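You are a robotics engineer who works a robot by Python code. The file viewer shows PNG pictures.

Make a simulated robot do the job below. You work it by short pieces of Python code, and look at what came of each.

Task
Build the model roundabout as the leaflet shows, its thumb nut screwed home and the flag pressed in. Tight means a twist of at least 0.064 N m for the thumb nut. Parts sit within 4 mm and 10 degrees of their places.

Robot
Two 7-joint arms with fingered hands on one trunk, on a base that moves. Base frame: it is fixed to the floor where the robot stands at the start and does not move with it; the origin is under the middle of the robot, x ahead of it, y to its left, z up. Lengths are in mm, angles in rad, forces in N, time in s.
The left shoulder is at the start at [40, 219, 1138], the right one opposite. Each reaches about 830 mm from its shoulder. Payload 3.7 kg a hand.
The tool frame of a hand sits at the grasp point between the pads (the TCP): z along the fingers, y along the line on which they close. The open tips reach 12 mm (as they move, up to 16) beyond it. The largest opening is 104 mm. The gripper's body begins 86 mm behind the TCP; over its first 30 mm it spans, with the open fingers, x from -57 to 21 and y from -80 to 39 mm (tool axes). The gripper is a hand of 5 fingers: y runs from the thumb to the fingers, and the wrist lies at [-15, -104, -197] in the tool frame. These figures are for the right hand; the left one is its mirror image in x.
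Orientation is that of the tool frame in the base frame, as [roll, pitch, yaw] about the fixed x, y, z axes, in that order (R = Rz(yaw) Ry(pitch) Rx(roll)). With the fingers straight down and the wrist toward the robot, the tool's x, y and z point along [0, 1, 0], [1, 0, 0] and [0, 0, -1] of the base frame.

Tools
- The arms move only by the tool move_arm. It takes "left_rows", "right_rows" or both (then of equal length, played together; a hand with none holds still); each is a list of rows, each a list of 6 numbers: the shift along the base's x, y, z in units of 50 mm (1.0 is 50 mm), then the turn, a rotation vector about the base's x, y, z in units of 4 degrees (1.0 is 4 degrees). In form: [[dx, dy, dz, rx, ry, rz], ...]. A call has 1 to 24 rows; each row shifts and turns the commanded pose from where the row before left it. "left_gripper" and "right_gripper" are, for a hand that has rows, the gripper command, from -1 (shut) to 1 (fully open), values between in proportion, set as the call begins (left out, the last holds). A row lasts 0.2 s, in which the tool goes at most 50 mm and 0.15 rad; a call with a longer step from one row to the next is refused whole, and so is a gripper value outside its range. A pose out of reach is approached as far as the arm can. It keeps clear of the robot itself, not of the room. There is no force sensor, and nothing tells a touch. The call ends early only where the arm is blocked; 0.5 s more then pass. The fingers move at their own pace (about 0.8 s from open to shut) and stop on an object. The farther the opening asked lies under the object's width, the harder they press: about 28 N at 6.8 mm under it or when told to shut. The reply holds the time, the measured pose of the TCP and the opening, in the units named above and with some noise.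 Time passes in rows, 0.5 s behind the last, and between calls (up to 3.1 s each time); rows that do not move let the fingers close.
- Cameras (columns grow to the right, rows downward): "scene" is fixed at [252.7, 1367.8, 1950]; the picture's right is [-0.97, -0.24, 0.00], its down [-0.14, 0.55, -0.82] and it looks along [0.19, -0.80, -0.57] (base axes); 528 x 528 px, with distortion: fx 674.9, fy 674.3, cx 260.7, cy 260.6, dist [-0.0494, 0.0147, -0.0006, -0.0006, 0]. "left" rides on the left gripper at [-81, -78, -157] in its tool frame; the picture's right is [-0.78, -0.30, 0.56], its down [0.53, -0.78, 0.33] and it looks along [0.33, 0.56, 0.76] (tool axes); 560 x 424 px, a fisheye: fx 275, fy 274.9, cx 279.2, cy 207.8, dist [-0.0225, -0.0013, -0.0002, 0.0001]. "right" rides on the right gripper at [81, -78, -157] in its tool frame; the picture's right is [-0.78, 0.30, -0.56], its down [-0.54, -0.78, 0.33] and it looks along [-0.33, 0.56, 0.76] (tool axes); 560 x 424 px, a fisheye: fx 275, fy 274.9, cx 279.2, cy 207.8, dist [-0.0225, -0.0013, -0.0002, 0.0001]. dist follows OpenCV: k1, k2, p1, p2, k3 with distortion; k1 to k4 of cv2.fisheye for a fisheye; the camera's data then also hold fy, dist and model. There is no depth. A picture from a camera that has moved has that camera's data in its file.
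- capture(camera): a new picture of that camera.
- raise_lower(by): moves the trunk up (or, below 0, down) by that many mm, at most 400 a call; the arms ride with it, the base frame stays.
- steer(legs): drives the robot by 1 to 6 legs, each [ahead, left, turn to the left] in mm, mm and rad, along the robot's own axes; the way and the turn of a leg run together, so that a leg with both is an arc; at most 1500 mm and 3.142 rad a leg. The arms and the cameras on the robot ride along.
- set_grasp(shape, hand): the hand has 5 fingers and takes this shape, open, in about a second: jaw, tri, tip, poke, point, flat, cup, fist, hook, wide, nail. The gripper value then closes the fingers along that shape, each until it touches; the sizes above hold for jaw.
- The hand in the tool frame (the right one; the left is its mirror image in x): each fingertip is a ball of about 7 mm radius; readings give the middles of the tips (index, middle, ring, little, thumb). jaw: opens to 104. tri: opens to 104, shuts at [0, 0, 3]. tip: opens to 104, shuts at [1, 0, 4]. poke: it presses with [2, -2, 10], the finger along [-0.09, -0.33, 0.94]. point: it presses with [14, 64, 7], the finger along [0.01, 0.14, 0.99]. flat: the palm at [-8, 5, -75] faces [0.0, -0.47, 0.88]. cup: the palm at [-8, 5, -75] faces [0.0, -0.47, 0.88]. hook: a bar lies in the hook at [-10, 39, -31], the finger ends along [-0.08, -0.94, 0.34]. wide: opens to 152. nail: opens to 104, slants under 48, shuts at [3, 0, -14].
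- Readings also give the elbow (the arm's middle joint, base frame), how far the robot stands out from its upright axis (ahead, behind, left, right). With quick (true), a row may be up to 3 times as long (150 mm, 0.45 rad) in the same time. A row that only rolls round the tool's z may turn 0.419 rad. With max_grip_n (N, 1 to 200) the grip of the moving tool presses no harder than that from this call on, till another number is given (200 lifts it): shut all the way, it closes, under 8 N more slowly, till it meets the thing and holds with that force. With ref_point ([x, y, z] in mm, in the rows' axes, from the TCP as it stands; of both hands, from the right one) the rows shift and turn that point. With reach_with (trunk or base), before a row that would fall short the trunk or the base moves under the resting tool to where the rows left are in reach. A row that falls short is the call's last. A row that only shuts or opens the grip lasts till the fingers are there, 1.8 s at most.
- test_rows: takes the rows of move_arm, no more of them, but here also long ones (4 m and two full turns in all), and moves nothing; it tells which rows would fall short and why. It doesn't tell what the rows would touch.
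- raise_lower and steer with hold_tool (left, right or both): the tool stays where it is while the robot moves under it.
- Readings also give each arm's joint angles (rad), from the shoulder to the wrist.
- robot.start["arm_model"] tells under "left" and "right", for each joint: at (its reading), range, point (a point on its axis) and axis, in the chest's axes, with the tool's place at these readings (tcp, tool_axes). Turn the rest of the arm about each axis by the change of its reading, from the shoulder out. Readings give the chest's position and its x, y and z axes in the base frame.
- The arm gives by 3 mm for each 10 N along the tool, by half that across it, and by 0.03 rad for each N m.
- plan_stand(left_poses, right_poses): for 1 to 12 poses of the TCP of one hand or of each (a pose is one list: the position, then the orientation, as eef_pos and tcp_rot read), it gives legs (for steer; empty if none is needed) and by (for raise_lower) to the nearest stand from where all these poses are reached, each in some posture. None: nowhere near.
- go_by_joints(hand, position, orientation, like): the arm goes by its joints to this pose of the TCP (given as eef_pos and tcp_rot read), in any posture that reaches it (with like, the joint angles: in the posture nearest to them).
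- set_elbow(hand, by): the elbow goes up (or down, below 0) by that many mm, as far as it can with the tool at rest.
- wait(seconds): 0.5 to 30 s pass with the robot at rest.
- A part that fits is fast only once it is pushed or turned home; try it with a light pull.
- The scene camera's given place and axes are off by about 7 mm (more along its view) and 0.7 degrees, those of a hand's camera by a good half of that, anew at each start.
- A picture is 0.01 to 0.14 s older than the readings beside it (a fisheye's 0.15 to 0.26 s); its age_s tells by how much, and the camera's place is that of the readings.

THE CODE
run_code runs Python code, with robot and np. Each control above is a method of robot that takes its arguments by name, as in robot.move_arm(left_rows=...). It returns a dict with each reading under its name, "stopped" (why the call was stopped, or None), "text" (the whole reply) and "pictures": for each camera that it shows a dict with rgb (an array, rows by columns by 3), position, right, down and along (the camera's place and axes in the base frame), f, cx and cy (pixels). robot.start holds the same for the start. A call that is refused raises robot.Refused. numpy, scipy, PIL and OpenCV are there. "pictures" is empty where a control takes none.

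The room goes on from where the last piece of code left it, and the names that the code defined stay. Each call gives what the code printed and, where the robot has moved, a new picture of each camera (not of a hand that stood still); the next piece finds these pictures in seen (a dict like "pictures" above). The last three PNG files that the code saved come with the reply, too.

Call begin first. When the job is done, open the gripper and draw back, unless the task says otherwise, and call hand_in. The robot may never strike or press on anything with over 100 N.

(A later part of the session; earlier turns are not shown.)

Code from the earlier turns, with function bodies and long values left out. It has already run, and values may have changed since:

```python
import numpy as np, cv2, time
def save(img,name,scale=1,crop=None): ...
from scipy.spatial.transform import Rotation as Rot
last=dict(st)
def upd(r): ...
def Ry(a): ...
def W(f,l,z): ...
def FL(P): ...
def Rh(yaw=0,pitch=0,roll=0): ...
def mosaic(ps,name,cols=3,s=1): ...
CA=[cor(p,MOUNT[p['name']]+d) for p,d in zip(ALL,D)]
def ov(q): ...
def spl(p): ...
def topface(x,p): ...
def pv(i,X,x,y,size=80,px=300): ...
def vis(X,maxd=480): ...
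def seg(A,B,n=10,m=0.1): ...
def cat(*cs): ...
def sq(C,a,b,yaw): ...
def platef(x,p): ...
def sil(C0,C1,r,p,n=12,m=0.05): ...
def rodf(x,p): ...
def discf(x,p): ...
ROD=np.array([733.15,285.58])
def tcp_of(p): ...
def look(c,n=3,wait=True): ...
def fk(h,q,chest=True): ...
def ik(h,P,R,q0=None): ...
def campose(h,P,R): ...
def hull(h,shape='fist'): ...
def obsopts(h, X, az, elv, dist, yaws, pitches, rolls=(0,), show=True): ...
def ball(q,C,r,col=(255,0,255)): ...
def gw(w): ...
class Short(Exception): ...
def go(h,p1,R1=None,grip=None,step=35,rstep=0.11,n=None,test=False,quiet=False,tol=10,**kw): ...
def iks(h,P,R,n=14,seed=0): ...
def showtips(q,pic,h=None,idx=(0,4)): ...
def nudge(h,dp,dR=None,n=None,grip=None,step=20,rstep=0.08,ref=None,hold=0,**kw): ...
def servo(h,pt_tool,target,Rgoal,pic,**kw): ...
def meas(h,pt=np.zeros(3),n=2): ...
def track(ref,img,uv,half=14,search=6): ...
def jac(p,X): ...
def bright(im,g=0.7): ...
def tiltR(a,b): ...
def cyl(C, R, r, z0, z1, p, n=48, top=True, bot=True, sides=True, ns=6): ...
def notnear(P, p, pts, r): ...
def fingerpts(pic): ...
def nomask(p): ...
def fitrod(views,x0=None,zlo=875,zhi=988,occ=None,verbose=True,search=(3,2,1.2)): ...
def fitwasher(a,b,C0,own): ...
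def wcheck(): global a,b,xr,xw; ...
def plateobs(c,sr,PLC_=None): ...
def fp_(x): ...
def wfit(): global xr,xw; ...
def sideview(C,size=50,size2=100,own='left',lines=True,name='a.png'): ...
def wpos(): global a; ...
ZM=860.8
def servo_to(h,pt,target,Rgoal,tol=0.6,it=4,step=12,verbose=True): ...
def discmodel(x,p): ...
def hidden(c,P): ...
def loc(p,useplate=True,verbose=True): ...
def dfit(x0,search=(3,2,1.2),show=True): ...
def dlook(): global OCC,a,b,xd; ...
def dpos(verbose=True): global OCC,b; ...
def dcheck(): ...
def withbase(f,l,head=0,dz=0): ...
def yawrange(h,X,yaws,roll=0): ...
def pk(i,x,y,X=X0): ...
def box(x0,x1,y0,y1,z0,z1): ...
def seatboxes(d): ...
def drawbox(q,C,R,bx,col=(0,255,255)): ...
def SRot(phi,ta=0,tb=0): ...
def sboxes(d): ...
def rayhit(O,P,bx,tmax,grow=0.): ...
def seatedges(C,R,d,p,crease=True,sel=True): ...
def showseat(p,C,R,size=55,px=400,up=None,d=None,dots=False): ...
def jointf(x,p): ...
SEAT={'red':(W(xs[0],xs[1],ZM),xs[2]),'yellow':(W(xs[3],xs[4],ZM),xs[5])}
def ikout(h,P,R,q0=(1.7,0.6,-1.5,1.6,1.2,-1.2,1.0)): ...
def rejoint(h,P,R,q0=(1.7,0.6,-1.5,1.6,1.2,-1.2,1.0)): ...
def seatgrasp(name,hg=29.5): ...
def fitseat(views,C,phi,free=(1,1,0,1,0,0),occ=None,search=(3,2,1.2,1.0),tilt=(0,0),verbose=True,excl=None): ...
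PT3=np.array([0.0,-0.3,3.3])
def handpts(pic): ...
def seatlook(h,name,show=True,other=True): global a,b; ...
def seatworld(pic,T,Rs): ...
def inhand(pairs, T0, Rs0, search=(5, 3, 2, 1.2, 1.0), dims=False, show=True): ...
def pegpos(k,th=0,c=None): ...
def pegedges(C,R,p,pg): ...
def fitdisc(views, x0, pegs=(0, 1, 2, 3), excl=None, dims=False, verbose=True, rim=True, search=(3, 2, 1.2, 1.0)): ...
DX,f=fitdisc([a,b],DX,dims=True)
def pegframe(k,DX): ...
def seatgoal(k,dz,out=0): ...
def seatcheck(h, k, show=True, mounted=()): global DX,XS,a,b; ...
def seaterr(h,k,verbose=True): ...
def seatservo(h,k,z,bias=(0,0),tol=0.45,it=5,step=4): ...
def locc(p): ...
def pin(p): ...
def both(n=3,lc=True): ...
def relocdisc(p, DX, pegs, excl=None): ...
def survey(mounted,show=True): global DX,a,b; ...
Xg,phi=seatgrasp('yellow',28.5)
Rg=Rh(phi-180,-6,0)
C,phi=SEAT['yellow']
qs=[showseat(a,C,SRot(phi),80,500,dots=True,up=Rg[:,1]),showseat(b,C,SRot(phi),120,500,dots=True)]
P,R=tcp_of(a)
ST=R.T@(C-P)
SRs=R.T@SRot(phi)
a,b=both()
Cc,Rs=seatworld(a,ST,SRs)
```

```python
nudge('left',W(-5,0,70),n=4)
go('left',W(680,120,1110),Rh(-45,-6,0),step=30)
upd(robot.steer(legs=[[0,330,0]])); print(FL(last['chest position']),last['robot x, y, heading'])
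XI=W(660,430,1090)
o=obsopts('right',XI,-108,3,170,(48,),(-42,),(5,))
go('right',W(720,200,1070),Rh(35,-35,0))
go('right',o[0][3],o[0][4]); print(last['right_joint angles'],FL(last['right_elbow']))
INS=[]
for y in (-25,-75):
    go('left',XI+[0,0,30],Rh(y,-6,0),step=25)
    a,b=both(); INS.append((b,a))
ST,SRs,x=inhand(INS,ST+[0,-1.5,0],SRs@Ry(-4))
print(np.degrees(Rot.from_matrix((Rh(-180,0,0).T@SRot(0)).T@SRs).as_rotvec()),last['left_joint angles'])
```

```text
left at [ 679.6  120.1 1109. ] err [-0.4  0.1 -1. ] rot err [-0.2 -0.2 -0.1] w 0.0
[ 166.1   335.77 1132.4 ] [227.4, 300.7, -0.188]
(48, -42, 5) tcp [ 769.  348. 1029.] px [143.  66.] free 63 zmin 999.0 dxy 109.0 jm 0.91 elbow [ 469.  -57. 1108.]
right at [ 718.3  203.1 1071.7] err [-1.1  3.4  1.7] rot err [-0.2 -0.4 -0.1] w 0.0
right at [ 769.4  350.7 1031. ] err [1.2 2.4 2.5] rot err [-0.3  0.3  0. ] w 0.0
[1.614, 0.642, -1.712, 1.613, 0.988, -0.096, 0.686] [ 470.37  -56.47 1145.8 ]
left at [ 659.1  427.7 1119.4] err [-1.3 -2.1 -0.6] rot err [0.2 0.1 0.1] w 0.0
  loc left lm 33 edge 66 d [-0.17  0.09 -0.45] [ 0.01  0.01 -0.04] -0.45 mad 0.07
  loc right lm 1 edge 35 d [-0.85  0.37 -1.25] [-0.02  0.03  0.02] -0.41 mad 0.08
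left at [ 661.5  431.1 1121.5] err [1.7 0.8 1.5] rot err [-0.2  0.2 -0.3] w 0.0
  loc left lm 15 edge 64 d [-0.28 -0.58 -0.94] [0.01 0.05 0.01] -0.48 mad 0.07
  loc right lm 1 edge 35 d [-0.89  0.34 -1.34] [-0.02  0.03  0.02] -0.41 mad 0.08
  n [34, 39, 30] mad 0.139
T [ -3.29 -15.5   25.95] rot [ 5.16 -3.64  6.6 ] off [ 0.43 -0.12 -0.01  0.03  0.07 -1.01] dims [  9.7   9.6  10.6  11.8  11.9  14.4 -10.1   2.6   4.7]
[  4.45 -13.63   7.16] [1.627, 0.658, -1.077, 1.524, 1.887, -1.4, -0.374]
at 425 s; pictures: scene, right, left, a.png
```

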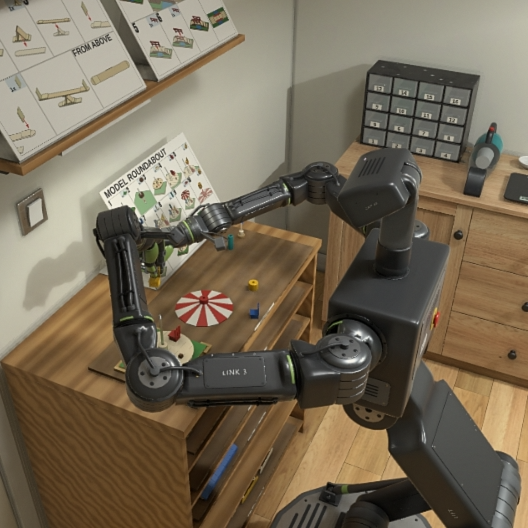

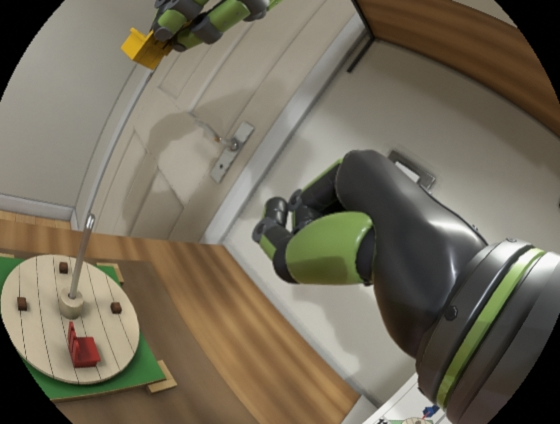

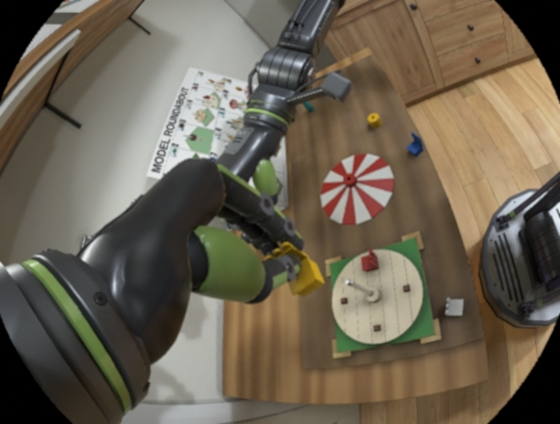

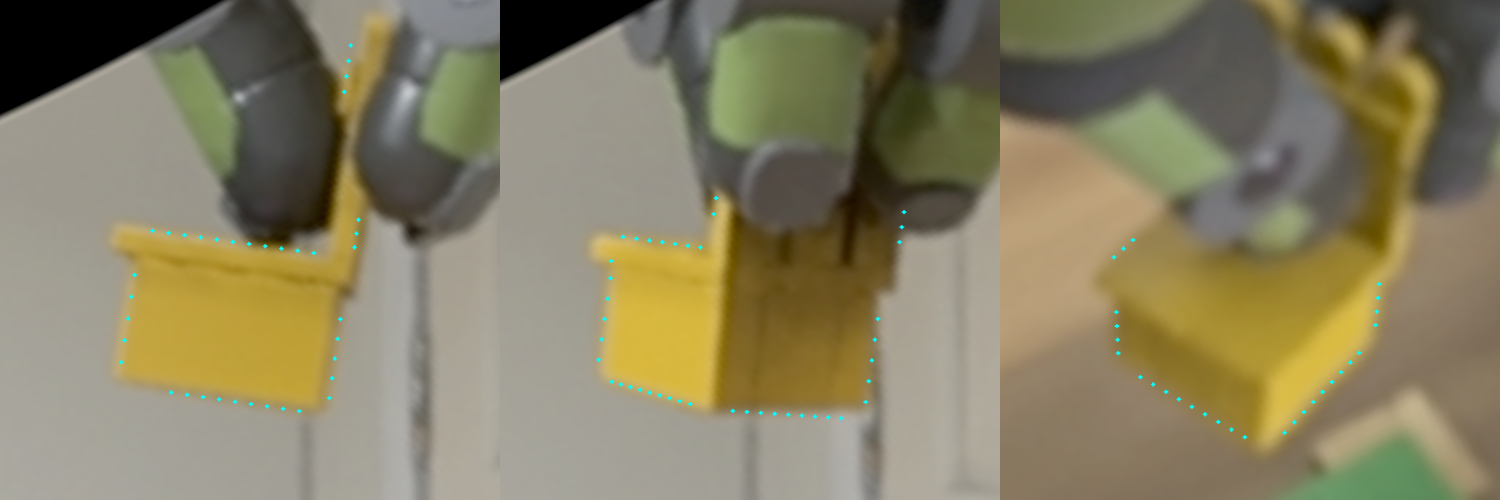

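```python
ST,SRs,x=inhand(INS,ST,SRs,search=(3,2,1.5,1.2,1.0))
print(np.degrees(Rot.from_matrix((Rh(-180,0,0).T@SRot(0)).T@SRs).as_rotvec()))
Cg,Rhd=seatgoal(1,0); Pg=Cg-Rhd@ST
for z in (930,960,993): print('rod in tool',Rhd.T@(np.r_[ROD,z]-Pg))
Cr,Rr_=pegframe(0,DX); print('red back top in tool',Rhd.T@(Cr+Rr_@[-9,10,38]-Pg),Rhd.T@(Cr+Rr_@[-9,-10,38]-Pg))
print(ik('left',Pg,Rhd),FL(fk('left',ik('left',Pg,Rhd)[0])[2][3]))
Xp=pegframe(1,DX)[0]
o=obsopts('right',Xp+[0,0,8],-98,20,205,(45,55,65),(-45,-55),(0,10))
```

```text
n [33, 39, 28] mad 0.115
T [ -3.3  -15.48  25.94] rot [-0.03  0.07 -0.06] off [ 0.43 -0.09 -0.02  0.04  0.06 -1.01] dims [  9.7   9.6  10.6  11.8  11.9  14.4 -10.1   2.6   4.7]
[  4.42 -13.57   7.09]
rod in tool [-46.36   0.89 -17.57]
rod in tool [-43.66   7.73 -46.65]
rod in tool [-40.69  15.27 -78.64]
red back top in tool [-51.6   36.9   -5.41] [-49.33  56.19  -0.64]
(array([ 1.21,  0.48, -1.04,  1.15,  1.91, -1.34, -1.25]), np.float64(0.004291443971022156), np.float64(0.6659145842182703)) [ 479.14  689.13 1042.67]
(45, -45, 10) tcp [846. 313. 901.] px [ 59. 152.] free 55 zmin 865.0 dxy 143.0 jm 0.8 elbow [ 491.    1. 1066.]
(55, -45, 0) tcp [848. 316. 909.] px [ 69. 134.] free 61 zmin 881.0 dxy 141.0 jm 0.79 elbow [ 494.    3. 1074.]
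(55, -45, 10) tcp [829. 339. 901.] px [100. 166.] free 96 zmin 865.0 dxy 114.0 jm 0.77 elbow [ 499.   24. 1065.]
(55, -55, 10) tcp [834. 347. 932.] px [ 78. 206.] free 74 zmin 890.0 dxy 114.0 jm 0.76 elbow [ 497.   27. 1054.]
(65, -45, 0) tcp [830. 343. 909.] px [107. 155.] free 101 zmin 881.0 dxy 109.0 jm 0.76 elbow [ 502.   27. 1072.]
(65, -45, 10) tcp [807. 363. 901.] px [141. 183.] free 121 zmin 865.0 dxy 83.0 jm 0.68 elbow [ 506.   51. 1061.]
(65, -55, 0) tcp [833. 350. 939.] px [ 82. 196.] free 78 zmin 903.0 dxy 109.0 jm 0.76 elbow [ 499.   28. 1060.]
(65, -55, 10) tcp [811. 370. 932.] px [118. 225.] free 114 zmin 890.0 dxy 83.0 jm 0.65 elbow [ 505.   55. 1053.]
at 425 s; pictures: a.png
```

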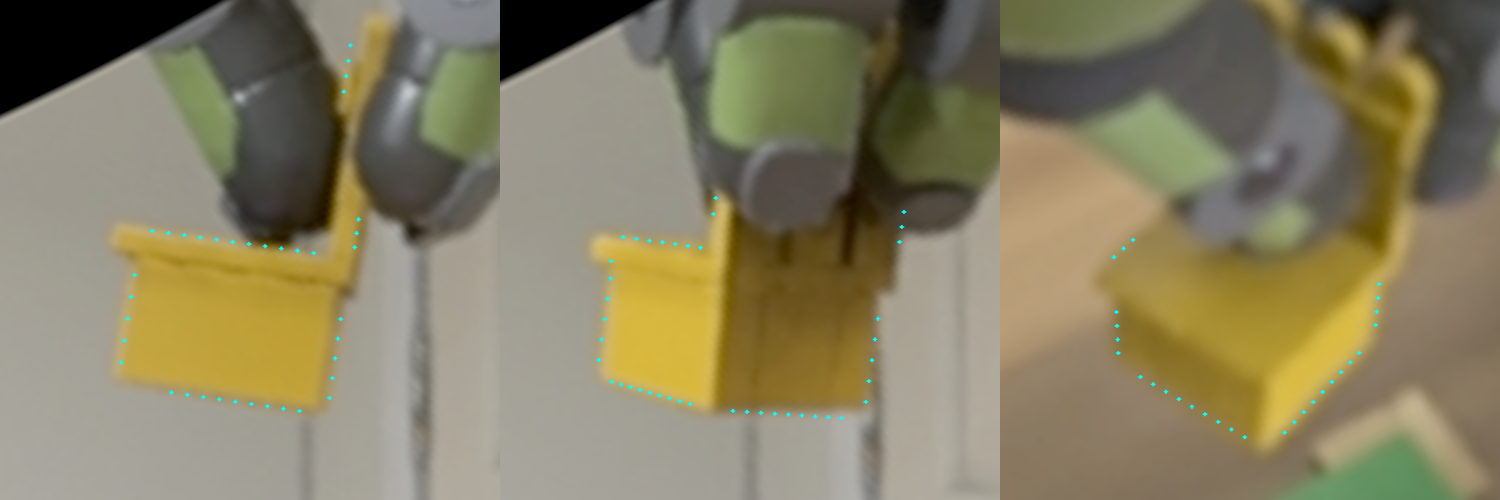

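```python
SRn=Rh(-180,0,0).T@SRot(0)
for T0,rv in (([-1.2,-15.5,26],[0,-13.5,0]),([-2.2,-15.5,26],[0,-13.5,4])):
    T_,R_,x=inhand(INS,np.array(T0,float),SRn@Rot.from_rotvec(np.radians(rv)).as_matrix(),search=(3,2,1.5,1.2,1.0))
    print(np.degrees(Rot.from_matrix(SRn.T@R_).as_rotvec()))
```

```text
n [32, 39, 28] mad 0.1
T [ -3.35 -15.76  25.39] rot [ 2.48 -0.76  7.7 ] off [-0.32 -2.79 -0.24  0.7   0.06 -1.23] dims [  9.7   9.6  10.6  11.8  11.9  14.4 -10.1   2.6   4.7]
[  1.56 -14.24   7.96]
  n [33, 38, 28] mad 0.104
T [ -3.32 -15.71  25.49] rot [ 2.15 -0.59  3.7 ] off [-0.26 -2.49 -0.18  0.61  0.03 -1.17] dims [  9.7   9.6  10.6  11.8  11.9  14.4 -10.1   2.6   4.7]
[  1.72 -14.02   7.93]
at 425 s; pictures: a.png
```

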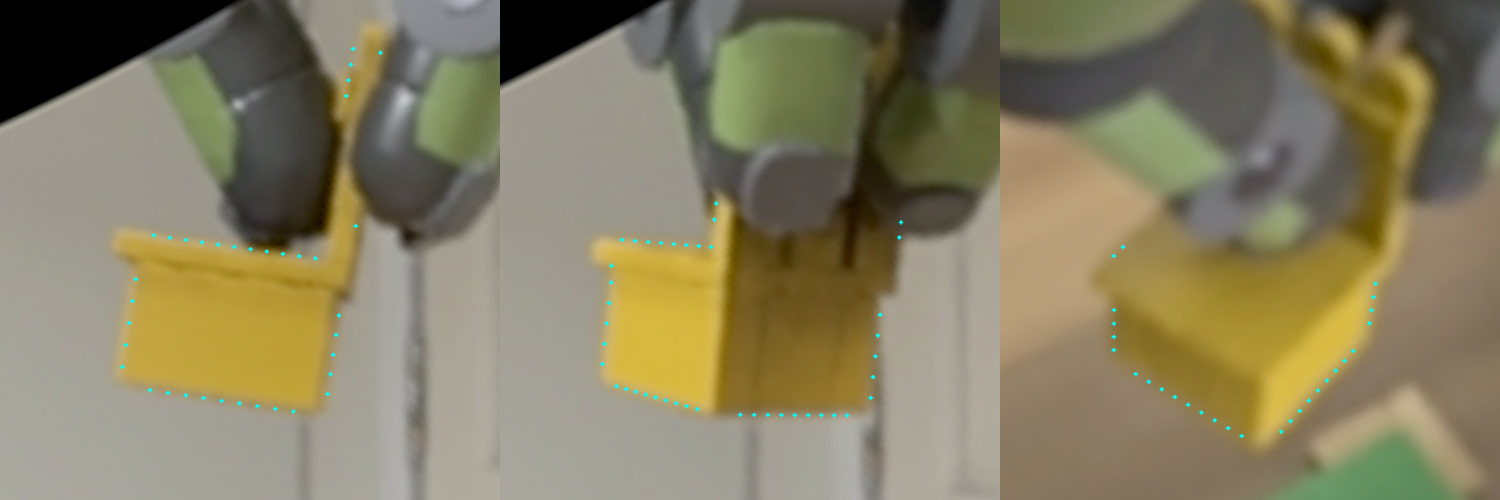

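```python
ST,SRs=T_,R_
Cg,Rhd=seatgoal(1,150,20)
go('left',Cg-Rhd@ST,Rhd,step=25)
o=obsopts('right',Xp+[0,0,8],-98,23,210,(58,),(-48,),(3,))
go('right',W(790,300,1000),Rh(55,-45,3))
go('right',o[0][3],o[0][4],step=20); print(last['right_joint angles'],FL(last['right_elbow']))
b=loc(look('right')); pin(b)
survey([0],show=False)
Cg,Rhd=seatgoal(1,50,8)
go('left',Cg-Rhd@ST,Rhd,step=15)
a=loc(look('left')); Cg,Rhd=seatgoal(1,19); servo('left',ST,Cg,Rhd,a,step=8)
e,er,Rp=seatcheck('left',1,mounted=[0])
```

```text
left at [ 731.   405.5 1065.6] err [-2.9 -1.1 -1. ] rot err [ 0.  -0.2  0.4] w 0.0
(58, -48, 3) tcp [839. 333. 927.] px [ 76. 176.] free 74 zmin 894.0 dxy 124.0 jm 0.8 elbow [ 497.   11. 1074.]
right at [791.5 300.8 998.3] err [ 1.6  0.5 -1.7] rot err [ 0.2 -0.1  0.2] w 0.0
right at [839.  335.1 924.2] err [ 0.8  1.7 -2.9] rot err [-0.  -0.1  0.1] w 0.0
[1.52, 0.36, -2.126, 0.948, 0.89, 0.649, 0.873] [ 504.77   23.98 1109.4 ]
  loc right lm 0 edge 20 d [-1.33  0.65 -0.64] [0.   0.02 0.01] -0.39 mad 0.14
  loc left lm 7 edge 58 d [-0.7  -0.43  0.36] [-0.02  0.03 -0.05] -0.41 mad 0.08
disc [ -0.1    0.74 888.12] [-2.65 -0.25  0.54]
 seat 0 [-0.49  0.21 -0.62] yaw 0.3
left at [722.5 408.  968.1] err [ 0.5 -0.1  1.8] rot err [-0.2  0.1 -0.1] w 0.0
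  loc left lm 4 edge 52 d [ 0.26 -0.61  0.56] [-0.02 -0.01  0.03] -0.46 mad 0.07
  move [ -8.32   4.37 -32.81] [ 0.19 -0.06  0.09]
  loc left lm 4 edge 41 d [-0.19 -0.22 -0.4 ] [ 0.01 -0.01  0.02] -0.55 mad 0.09
disc [ -0.19   0.69 887.92] [-2.64 -0.16  0.21] 
seat-peg (fwd,in,up) [ 0.97 -2.22 17.75] rot [-0.59 -1.15 -2.72] | by hand [ 0.82 -1.66 17.84] [ 0.37  0.34 -0.1 ]
at 434 s; pictures: scene, right, left, a.png
```

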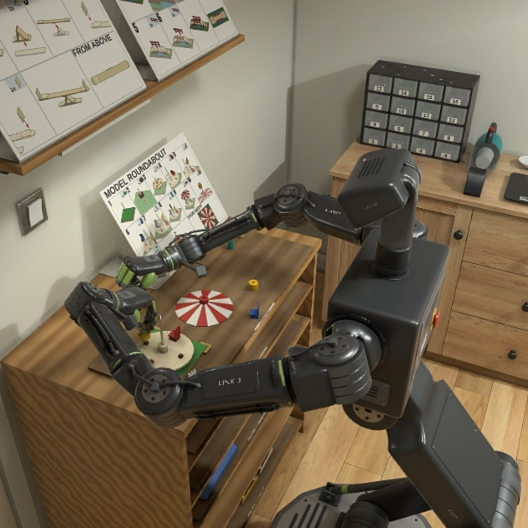

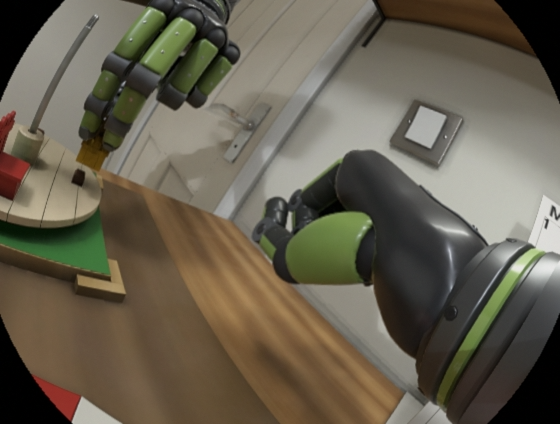

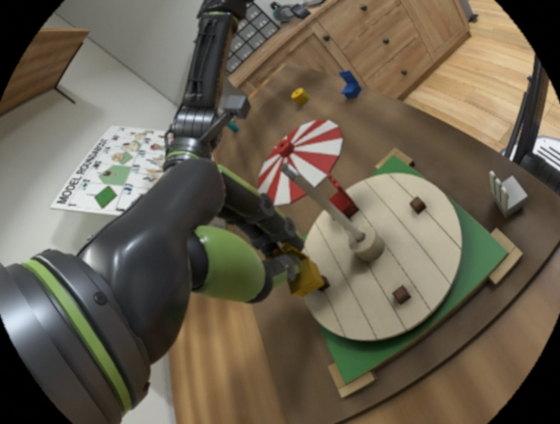

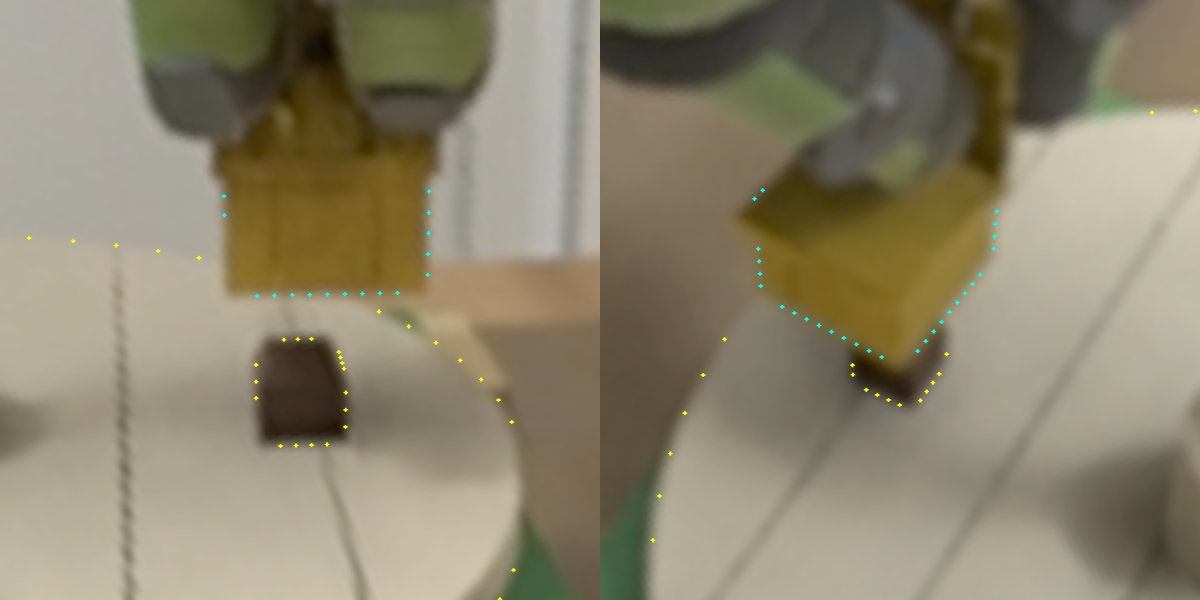

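```python
def adopt(h,frac=1.0,rfrac=0.5):
    # take the latest two-camera fit as the seat's pose in the hand
    global ST,SRs
    own=b if h=='right' else a; P,R=tcp_of(own)
    ST=ST+frac*(R.T@(XS[:3]-P)-ST); SRs=SRs@Rot.from_rotvec(np.radians(XS[3:6])*rfrac).as_matrix()
adopt('left')
Cg,Rhd=seatgoal(1,12); servo('left',ST,Cg,Rhd,a,step=4)
seatservo('left',1,11,it=4)
e,er,Rp=seatcheck('left',1,mounted=[0])
```

```text
move [-2.14 -0.32 -5.67] [-0.36  0.2   1.41]
  seat-peg [-0.16  0.51 11.82] [-0.04 -0.44 -0.07]
  seat-peg [ 0.02 -0.71 11.57] [-0.08 -0.39 -0.1 ]
  seat-peg [ 0.7   0.93 10.71] [-0.04 -0.33 -0.07]
  seat-peg [-0.41  0.1  11.41] [-0.06 -0.38 -0.09]
  loc left lm 5 edge 43 d [-0.31 -0.98  0.22] [-0.02 -0.01  0.03] -0.55 mad 0.09
disc [ -0.18   0.72 887.8 ] [-2.63 -0.2   0.19] 
seat-peg (fwd,in,up) [-0.79 -0.43 11.38] rot [-1.14 -0.3  -1.97] | by hand [-0.48  0.15 11.56] [-0.04 -0.42 -0.09]
at 439 s; pictures: scene, left, a.png
```

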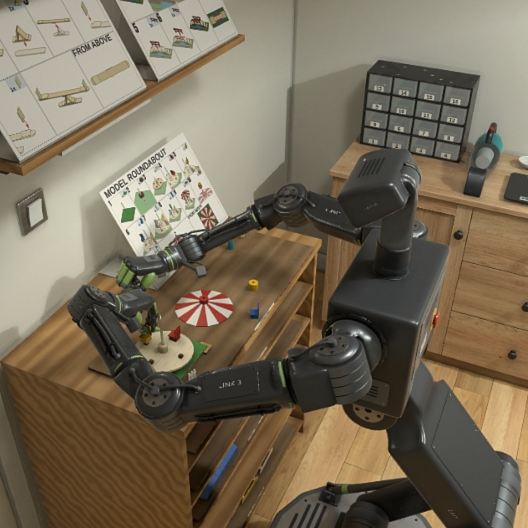

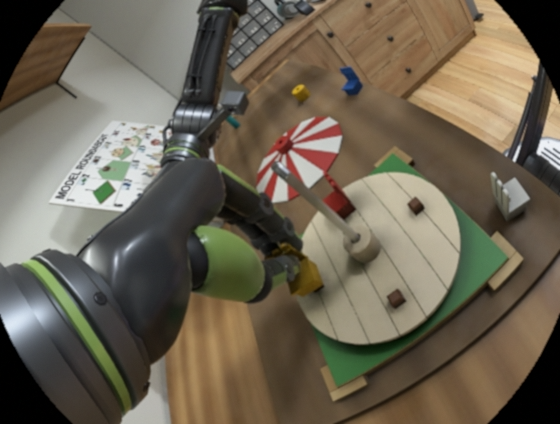

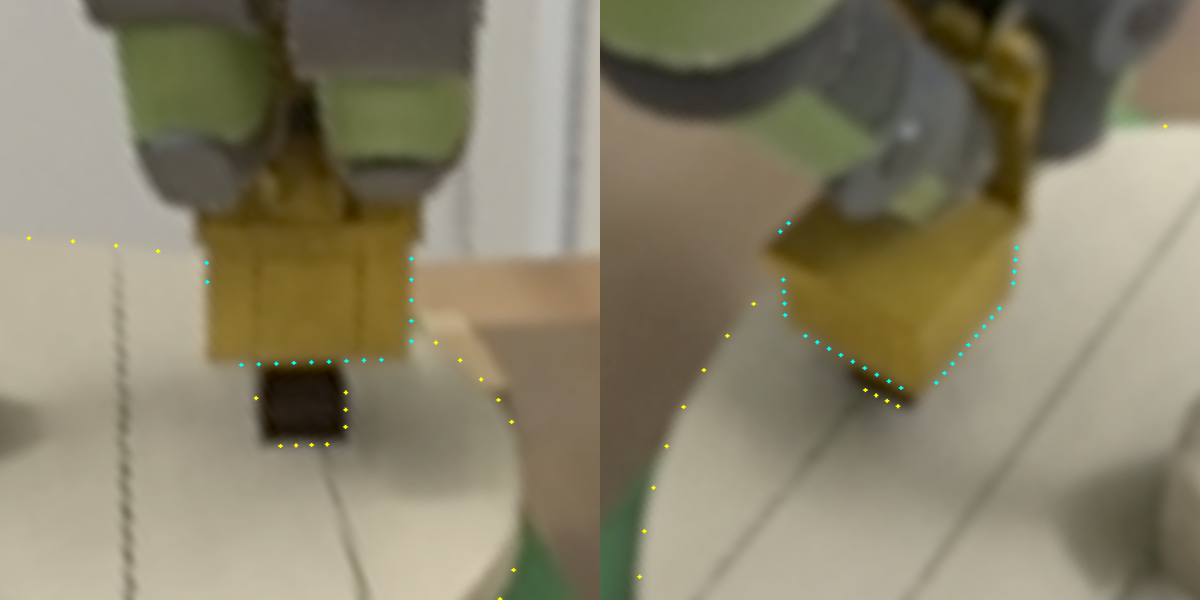

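```python
nudge('left',Rp@[0.7,0.4,-1.5],n=1)
nudge('left',Rp@[0,0,-4.5],n=3)
e,er,Rp=seatcheck('left',1,mounted=[0])
```

```text
loc left lm 5 edge 41 d [-0.92 -0.86  0.29] [-0.02 -0.01 -0.01] -0.54 mad 0.09
disc [ -0.25   0.93 887.9 ] [-2.2  -0.05  0.37] 
seat-peg (fwd,in,up) [-0.15 -0.05  5.85] rot [-0.13 -0.39 -2.18] | by hand [0.21 0.39 5.96] [-0.18 -0.28 -0.51]
at 442 s; pictures: scene, left, a.png
```

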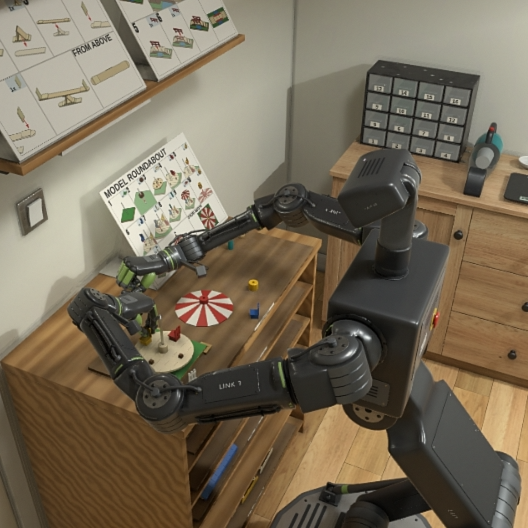

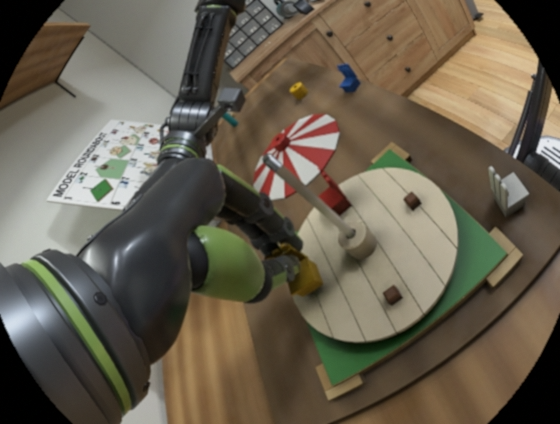

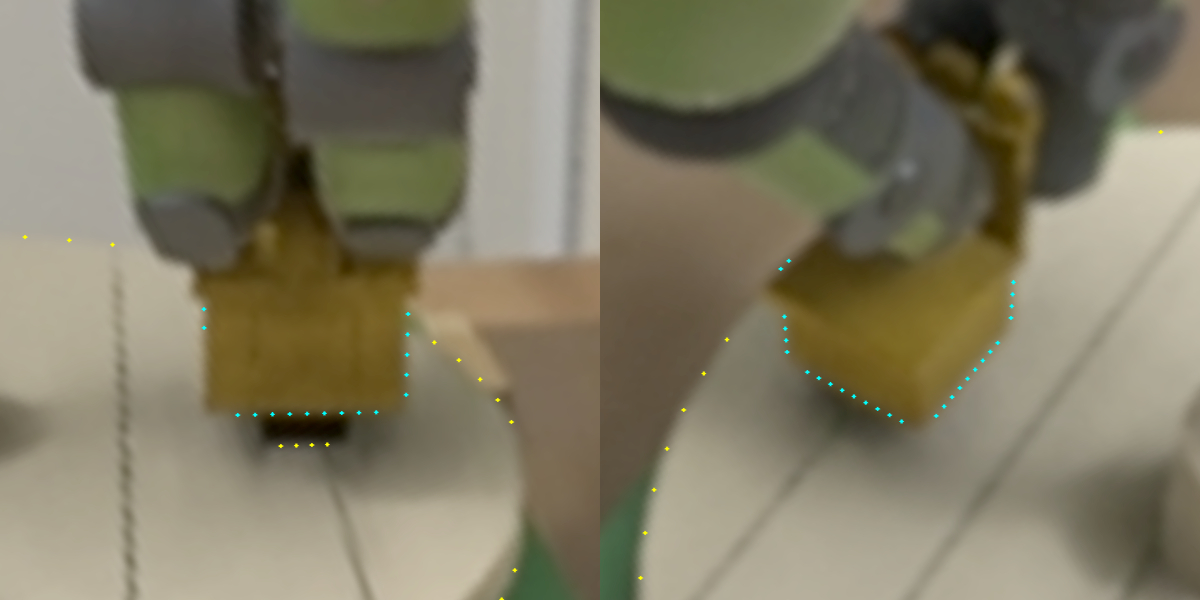

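```python
nudge('left',Rp@[0.6,0,-3],n=2)
e,er,Rp=seatcheck('left',1,mounted=[0],show=False)
nudge('left',Rp@[0.4,0,-e[2]-0.2],n=2)
e,er,Rp=seatcheck('left',1,mounted=[0])
```

```text
loc left lm 6 edge 43 d [-0.94 -0.29  1.16] [-0.03  0.    0.03] -0.5 mad 0.1
disc [ -0.28   0.79 887.69] [-2.68 -0.18  0.26] 
seat-peg (fwd,in,up) [-0.74 -0.42  2.52] rot [ 0.26 -0.39 -3.9 ] | by hand [-0.1   0.08  3.28] [-0.12 -0.42 -0.03]
  loc left lm 5 edge 44 d [-0.09 -0.48 -0.47] [-0.02 -0.02  0.01] -0.6 mad 0.08
disc [ -0.13   0.93 888.  ] [-1.84 -0.21  1.26] 
seat-peg (fwd,in,up) [-0.14  0.01  0.7 ] rot [-1.05 -0.19 -3.16] | by hand [0.26 0.35 0.77] [-1.04 -0.5  -0.89]
at 444 s; pictures: scene, left, a.png
```

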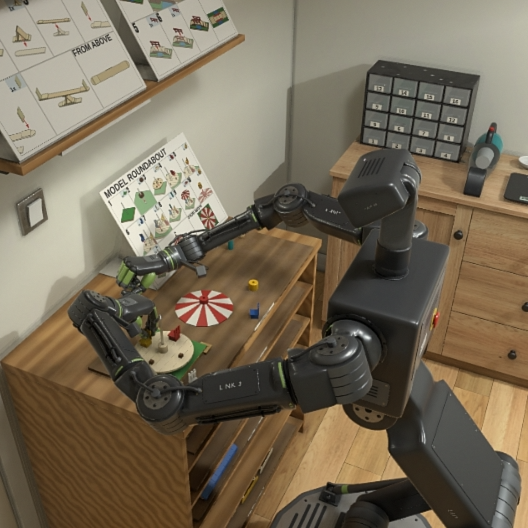

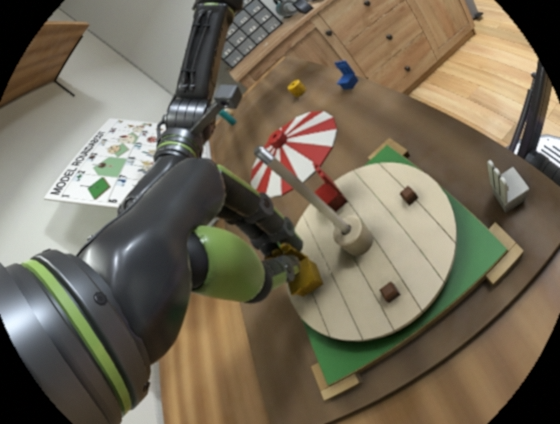

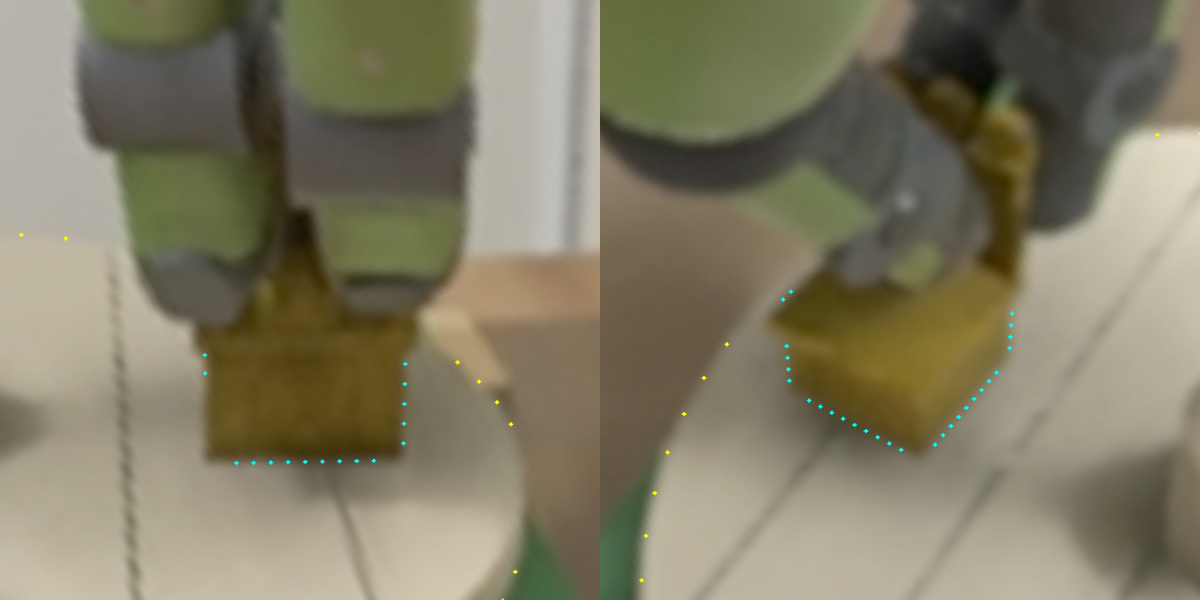

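```python
nudge('left',[0,0,1.2],n=1)
nudge('left',[0,0,1.0],n=2,grip=gw(8))
nudge('left',[0,0,3.0],n=2,grip=gw(14))
nudge('left',-Rp[:,1]*3+[0,0,26],n=4)
nudge('left',W(30,40,100),n=5)
survey([0,1])
```

```text
loc left lm 5 edge 56 d [-0.45 -0.21  0.07] [-0.01  0.01 -0.04] -0.43 mad 0.06
disc [ -0.36   0.3  887.86] [-2.62 -0.1   0.2 ]
 seat 0 [-0.14  0.11  0.01] yaw 0.1
 seat 1 [ 0.49 -0.47  0.33] yaw -3.3
at 450 s; pictures: scene, left, a.png
```

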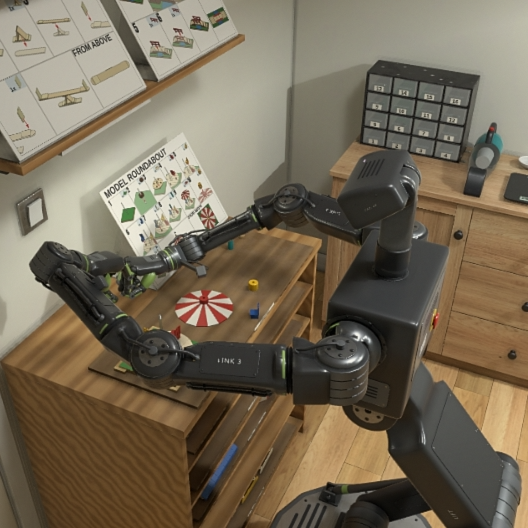

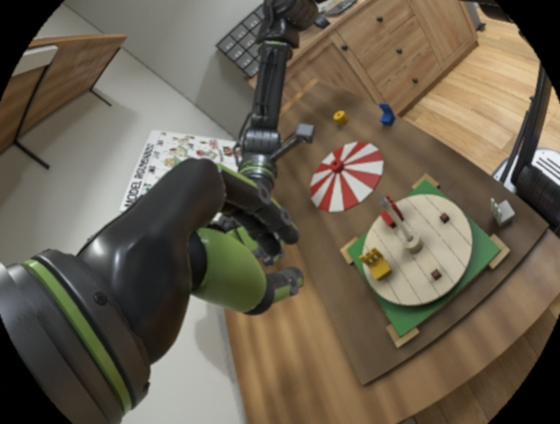

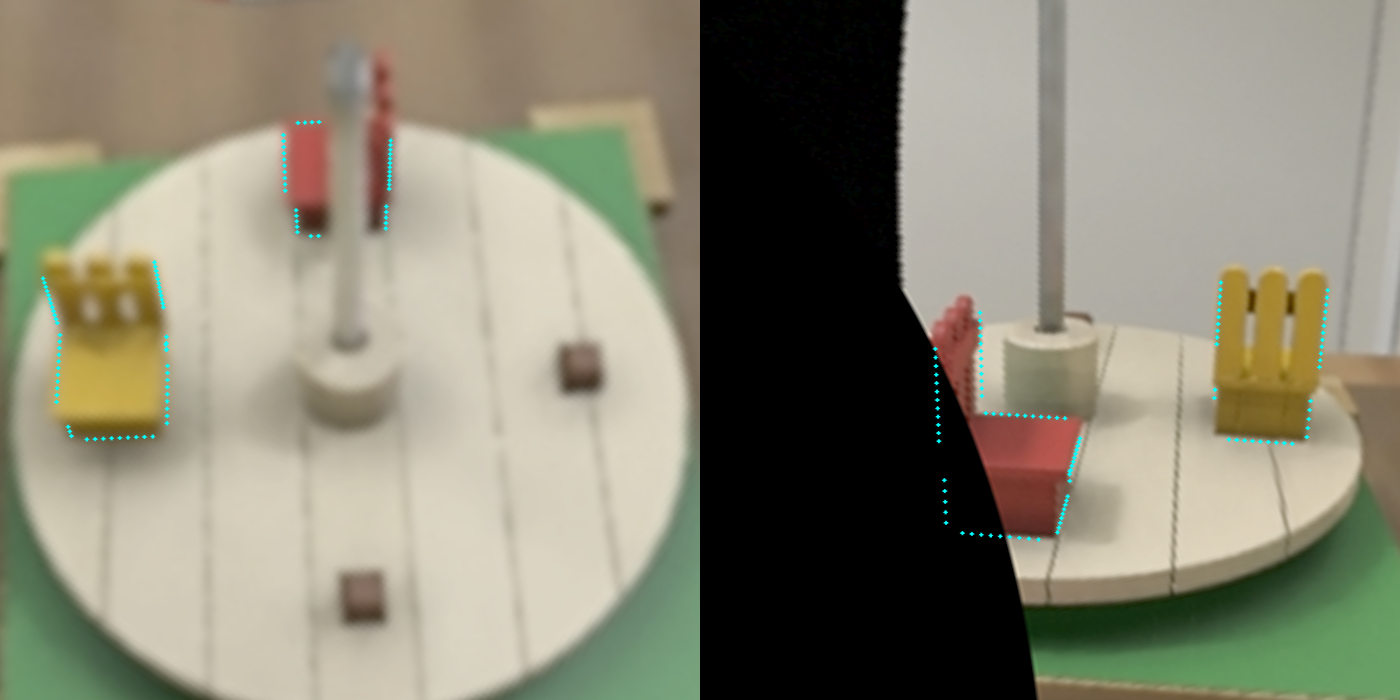

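```python
go('left',W(680,560,1080),Rh(-30,-10,0))
go('right',W(790,300,1010),Rh(52,-42,3),step=20)
go('right',W(700,180,1060),Rh(35,-25,0)); print(last['right_joint angles'],FL(last['right_elbow']))
go('right',W(600,150,1050),Rh(25,-6,0)); print(last['right_joint angles'],FL(last['right_elbow']))
upd(robot.set_grasp(shape='tri',hand='right'))
b=loc(look('right'))
vs=[b]+[CA[i] for i in (0,5,6,12,13,14)]
x=fitseat(vs,W(543,185,ZM),24,search=(5,3,2,1.2)); print(FL(x[:3]),x[3]); SEAT['blue']=(x[:3],x[3])
vw=[CA[i] for i in (10,17,18,19,20)]+[a]
xw_=fitseat(vw,W(556,462,ZM),163,search=(5,3,2,1.2)); print(FL(xw_[:3]),xw_[3]); SEAT['white']=(xw_[:3],xw_[3])
mosaic([ov(showseat(p,x[:3],SRot(x[3]),60,350)) for p in vs[:4]]+[ov(showseat(p,xw_[:3],SRot(xw_[3]),60,350)) for p in vw[2:]],'a.png',4)
for y in (90,105,120): q,e,mg=ik('right',W(555,186,893),Rh(y,-6,0)); print(y,q,e.round(1),mg.round(2))
for y in (-90,-75,-60): q,e,mg=ik('left',W(555,186,893),Rh(y,-6,0)); print(y,q,e.round(1),mg.round(2))
```

```text
left at [ 679.4  561.7 1078.6] err [-0.2  1.8 -1.4] rot err [-0.2 -0.1 -0.1] w 13.8
right at [ 789.1  296.6 1010.8] err [-1.6 -3.2  0.8] rot err [ 0.2 -0.1 -0.2] w 0.0
right at [ 700.7  182.7 1056.3] err [ 1.2  2.5 -3.7] rot err [-0.1  0.5  0.2] w 0.0
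[2.293, 0.967, -2.293, 1.991, 1.25, -0.333, 0.726] [ 357.66 -131.74 1255.3 ]
right at [ 599.4  146.7 1053.3] err [-1.2 -3.1  3.3] rot err [-0.1 -0.3 -0.2] w 0.0
[2.419, 1.1, -2.169, 2.227, 1.468, -0.897, 0.757] [ 316.22 -156.63 1247.5 ]
  loc right lm 16 edge 66 d [ 0.77  0.38 -0.32] [ 0.03 -0.03 -0.07] -0.38 mad 0.07
  n [38, 30, 38, 52, 27, 29, 39] mad 0.213
[540.91 186.93 860.8 ] 24.57706468187894
  n [30, 27, 21, 22, 58, 44] mad 0.286
[556.92 464.48 860.8 ] 162.21924490001575
90 [ 1.41  1.08 -1.57  1.95  2.03 -0.93 -0.92] 0.0 0.56
105 [ 1.35  0.99 -1.47  1.82  2.11 -1.15 -1.17] 0.0 0.69
120 [ 1.35  0.89 -1.46  1.7   2.16 -1.35 -1.39] 0.0 0.66
-90 [ 1.27  0.17 -1.4   1.63  1.4  -0.96 -0.19] 0.0 0.57
-75 [ 1.27  0.19 -1.43  1.76  1.11 -0.97  0.26] 0.0 0.59
-60 [ 1.25  0.17 -1.45  1.84  0.85 -1.1   0.66] 0.0 0.57
at 459 s; pictures: scene, right, left, a.png
```

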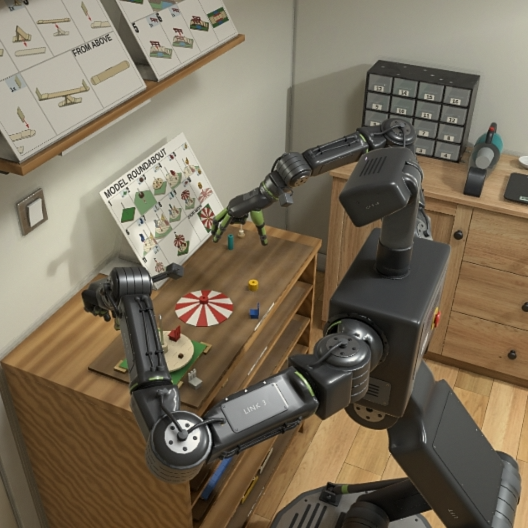

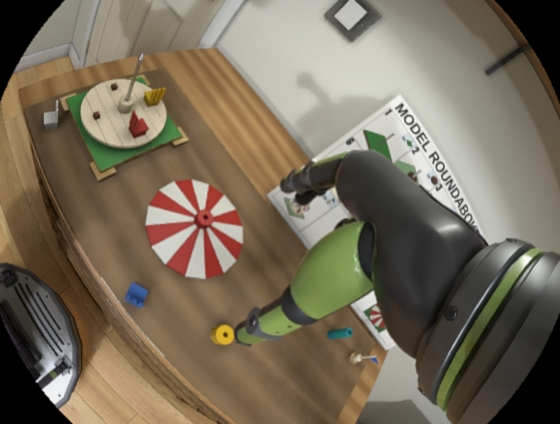

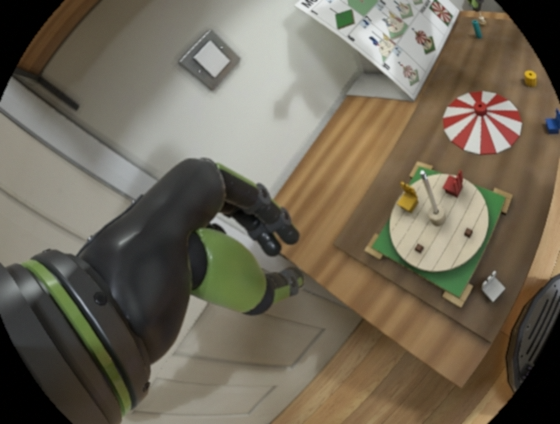

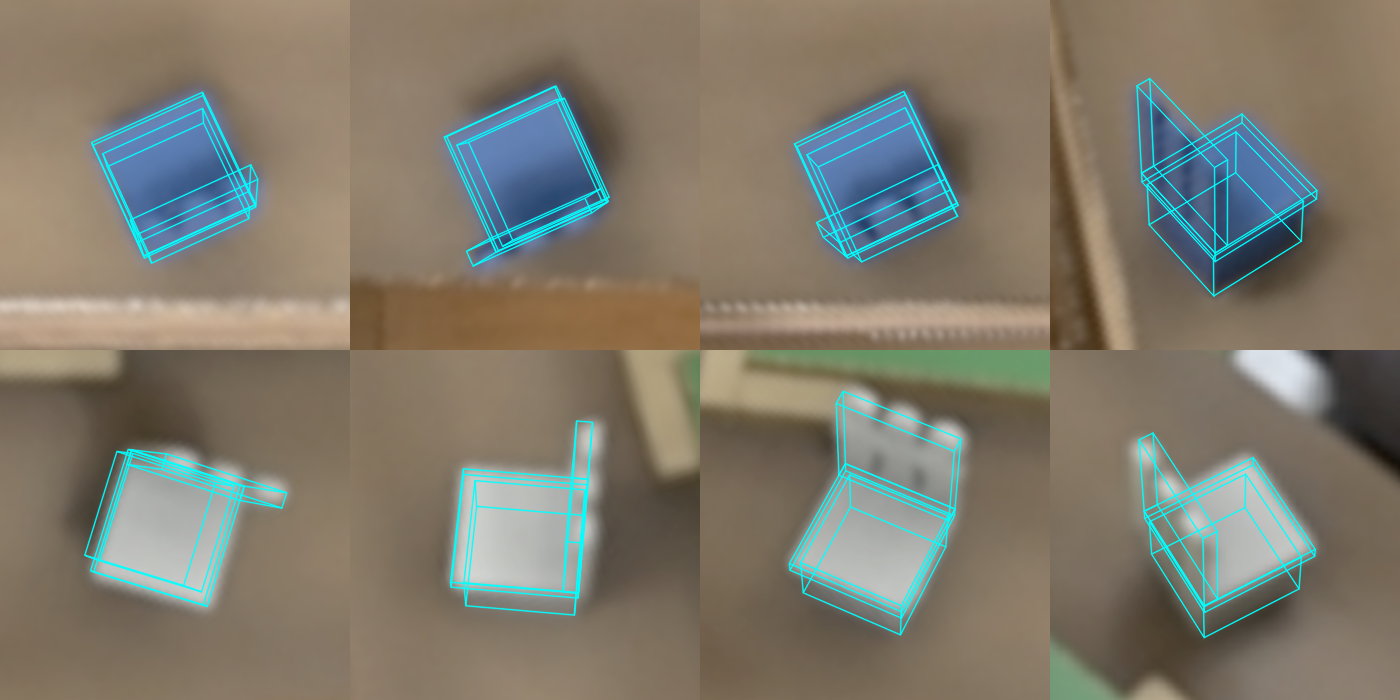

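```python
def seatgrasp(name,hg=29.5):
    C,phi=SEAT[name]; return C+SRot(phi)@[-9.0,0,hg],phi
Xg,phi=seatgrasp('blue',29.5); Rg=Rh(phi,-6,0)
PT3=np.array([0.0,0.3,3.3])
go('right',Xg+[0,0,60],Rg,grip=gw(16)); print(last['right_joint angles'],FL(last['right_elbow']))
b=servo_to('right',PT3,Xg+[0,0,22],Rg,tol=1.0,it=3,step=12)
b=servo_to('right',PT3,Xg,Rg,tol=0.8,it=4,step=6)
C,phi=SEAT['blue']
q=showseat(b,C,SRot(phi),80,500,dots=True,up=Rg[:,1]); showtips(q,b,idx=(0,1,4)); save(ov(q),'a.png')
```

```text
right hand would fall short: row 4 (row 4: joint 4 at its end (1 is at the shoulder); short by 11.0 mm and 0.0 rad; the last pose is in reach with the trunk moved by -100.0 mm; with reach_with the robot looks for a place from which the rows are in reach)
right fingertips at the last pose, as now bent (base frame): [[613.0, 101.0, 955.0], [617.0, 85.0, 954.0], [551.0, 53.0, 1006.0], [552.0, 41.0, 1012.0], [500.0, 65.0, 943.0]]
Traceback (most recent call last):
  File "code96", line 6, in <module>
    go('right',Xg+[0,0,60],Rg,grip=gw(16)); print(last['right_joint angles'],FL(last['right_elbow']))
    ~~^^^^^^^^^^^^^^^^^^^^^^^^^^^^^^^^^^^^
  File "code29", line 11, in go
    if 'every row is in reach' not in rr['text']: print(rr['text']); raise Short('not in reach')
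                                                                     ^^^^^^^^^^^^^^^^^^^^^^^^^^^
Short: not in reach
at 459 s; pictures: scene
```

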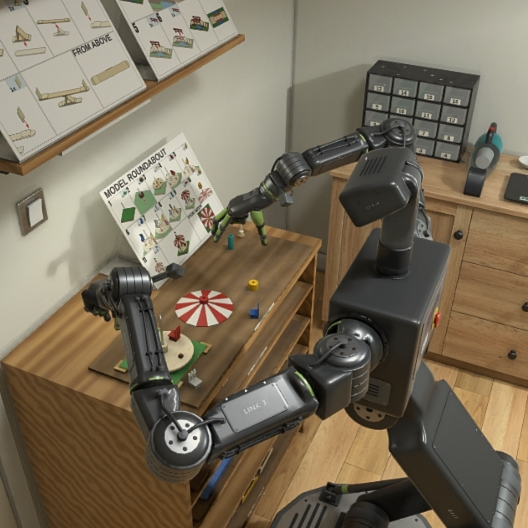

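```python
upd(robot.steer(legs=[[-85,0,0]])); print(FL(last['chest position']))
go('right',W(560,170,1020),Rg,grip=gw(16))
go('right',Xg+[0,0,60],Rg); print(last['right_joint angles'],FL(last['right_elbow']))
b=servo_to('right',PT3,Xg+[0,0,22],Rg,tol=1.0,it=3,step=12)
b=servo_to('right',PT3,Xg,Rg,tol=0.8,it=4,step=6)
C,phi=SEAT['blue']
q=showseat(b,C,SRot(phi),80,500,dots=True,up=Rg[:,1]); showtips(q,b,idx=(0,1,4)); save(ov(q),'a.png')
```

```text
[  79.86  339.93 1138.  ]
right at [ 559.2  169.8 1020.2] err [-0.8 -0.   0.2] rot err [-0.1 -0.1 -0.1] w 44.8
right at [534.7 181.8 950.3] err [ 1.6 -1.7 -0. ] rot err [-0.1 -0.1 -0.1] w 15.0
[2.063, 0.967, -2.162, 2.225, 0.986, -0.794, 1.114] [ 294.69 -132.06 1219.9 ]
  servo err [ -3.31   0.82 -34.71] 0.18
  servo err [1.41 1.13 0.26] 0.17
  servo err [-0.24 -0.31  0.7 ] 0.16
  servo err [ -0.27  -0.23 -21.41] 0.17
  servo err [ 1.25 -0.42 -1.31] 0.19
  servo err [-0.83  0.04 -0.8 ] 0.13
  servo err [ 0.18 -0.65  0.64] 0.22
at 470 s; pictures: scene, right, left, a.png
```

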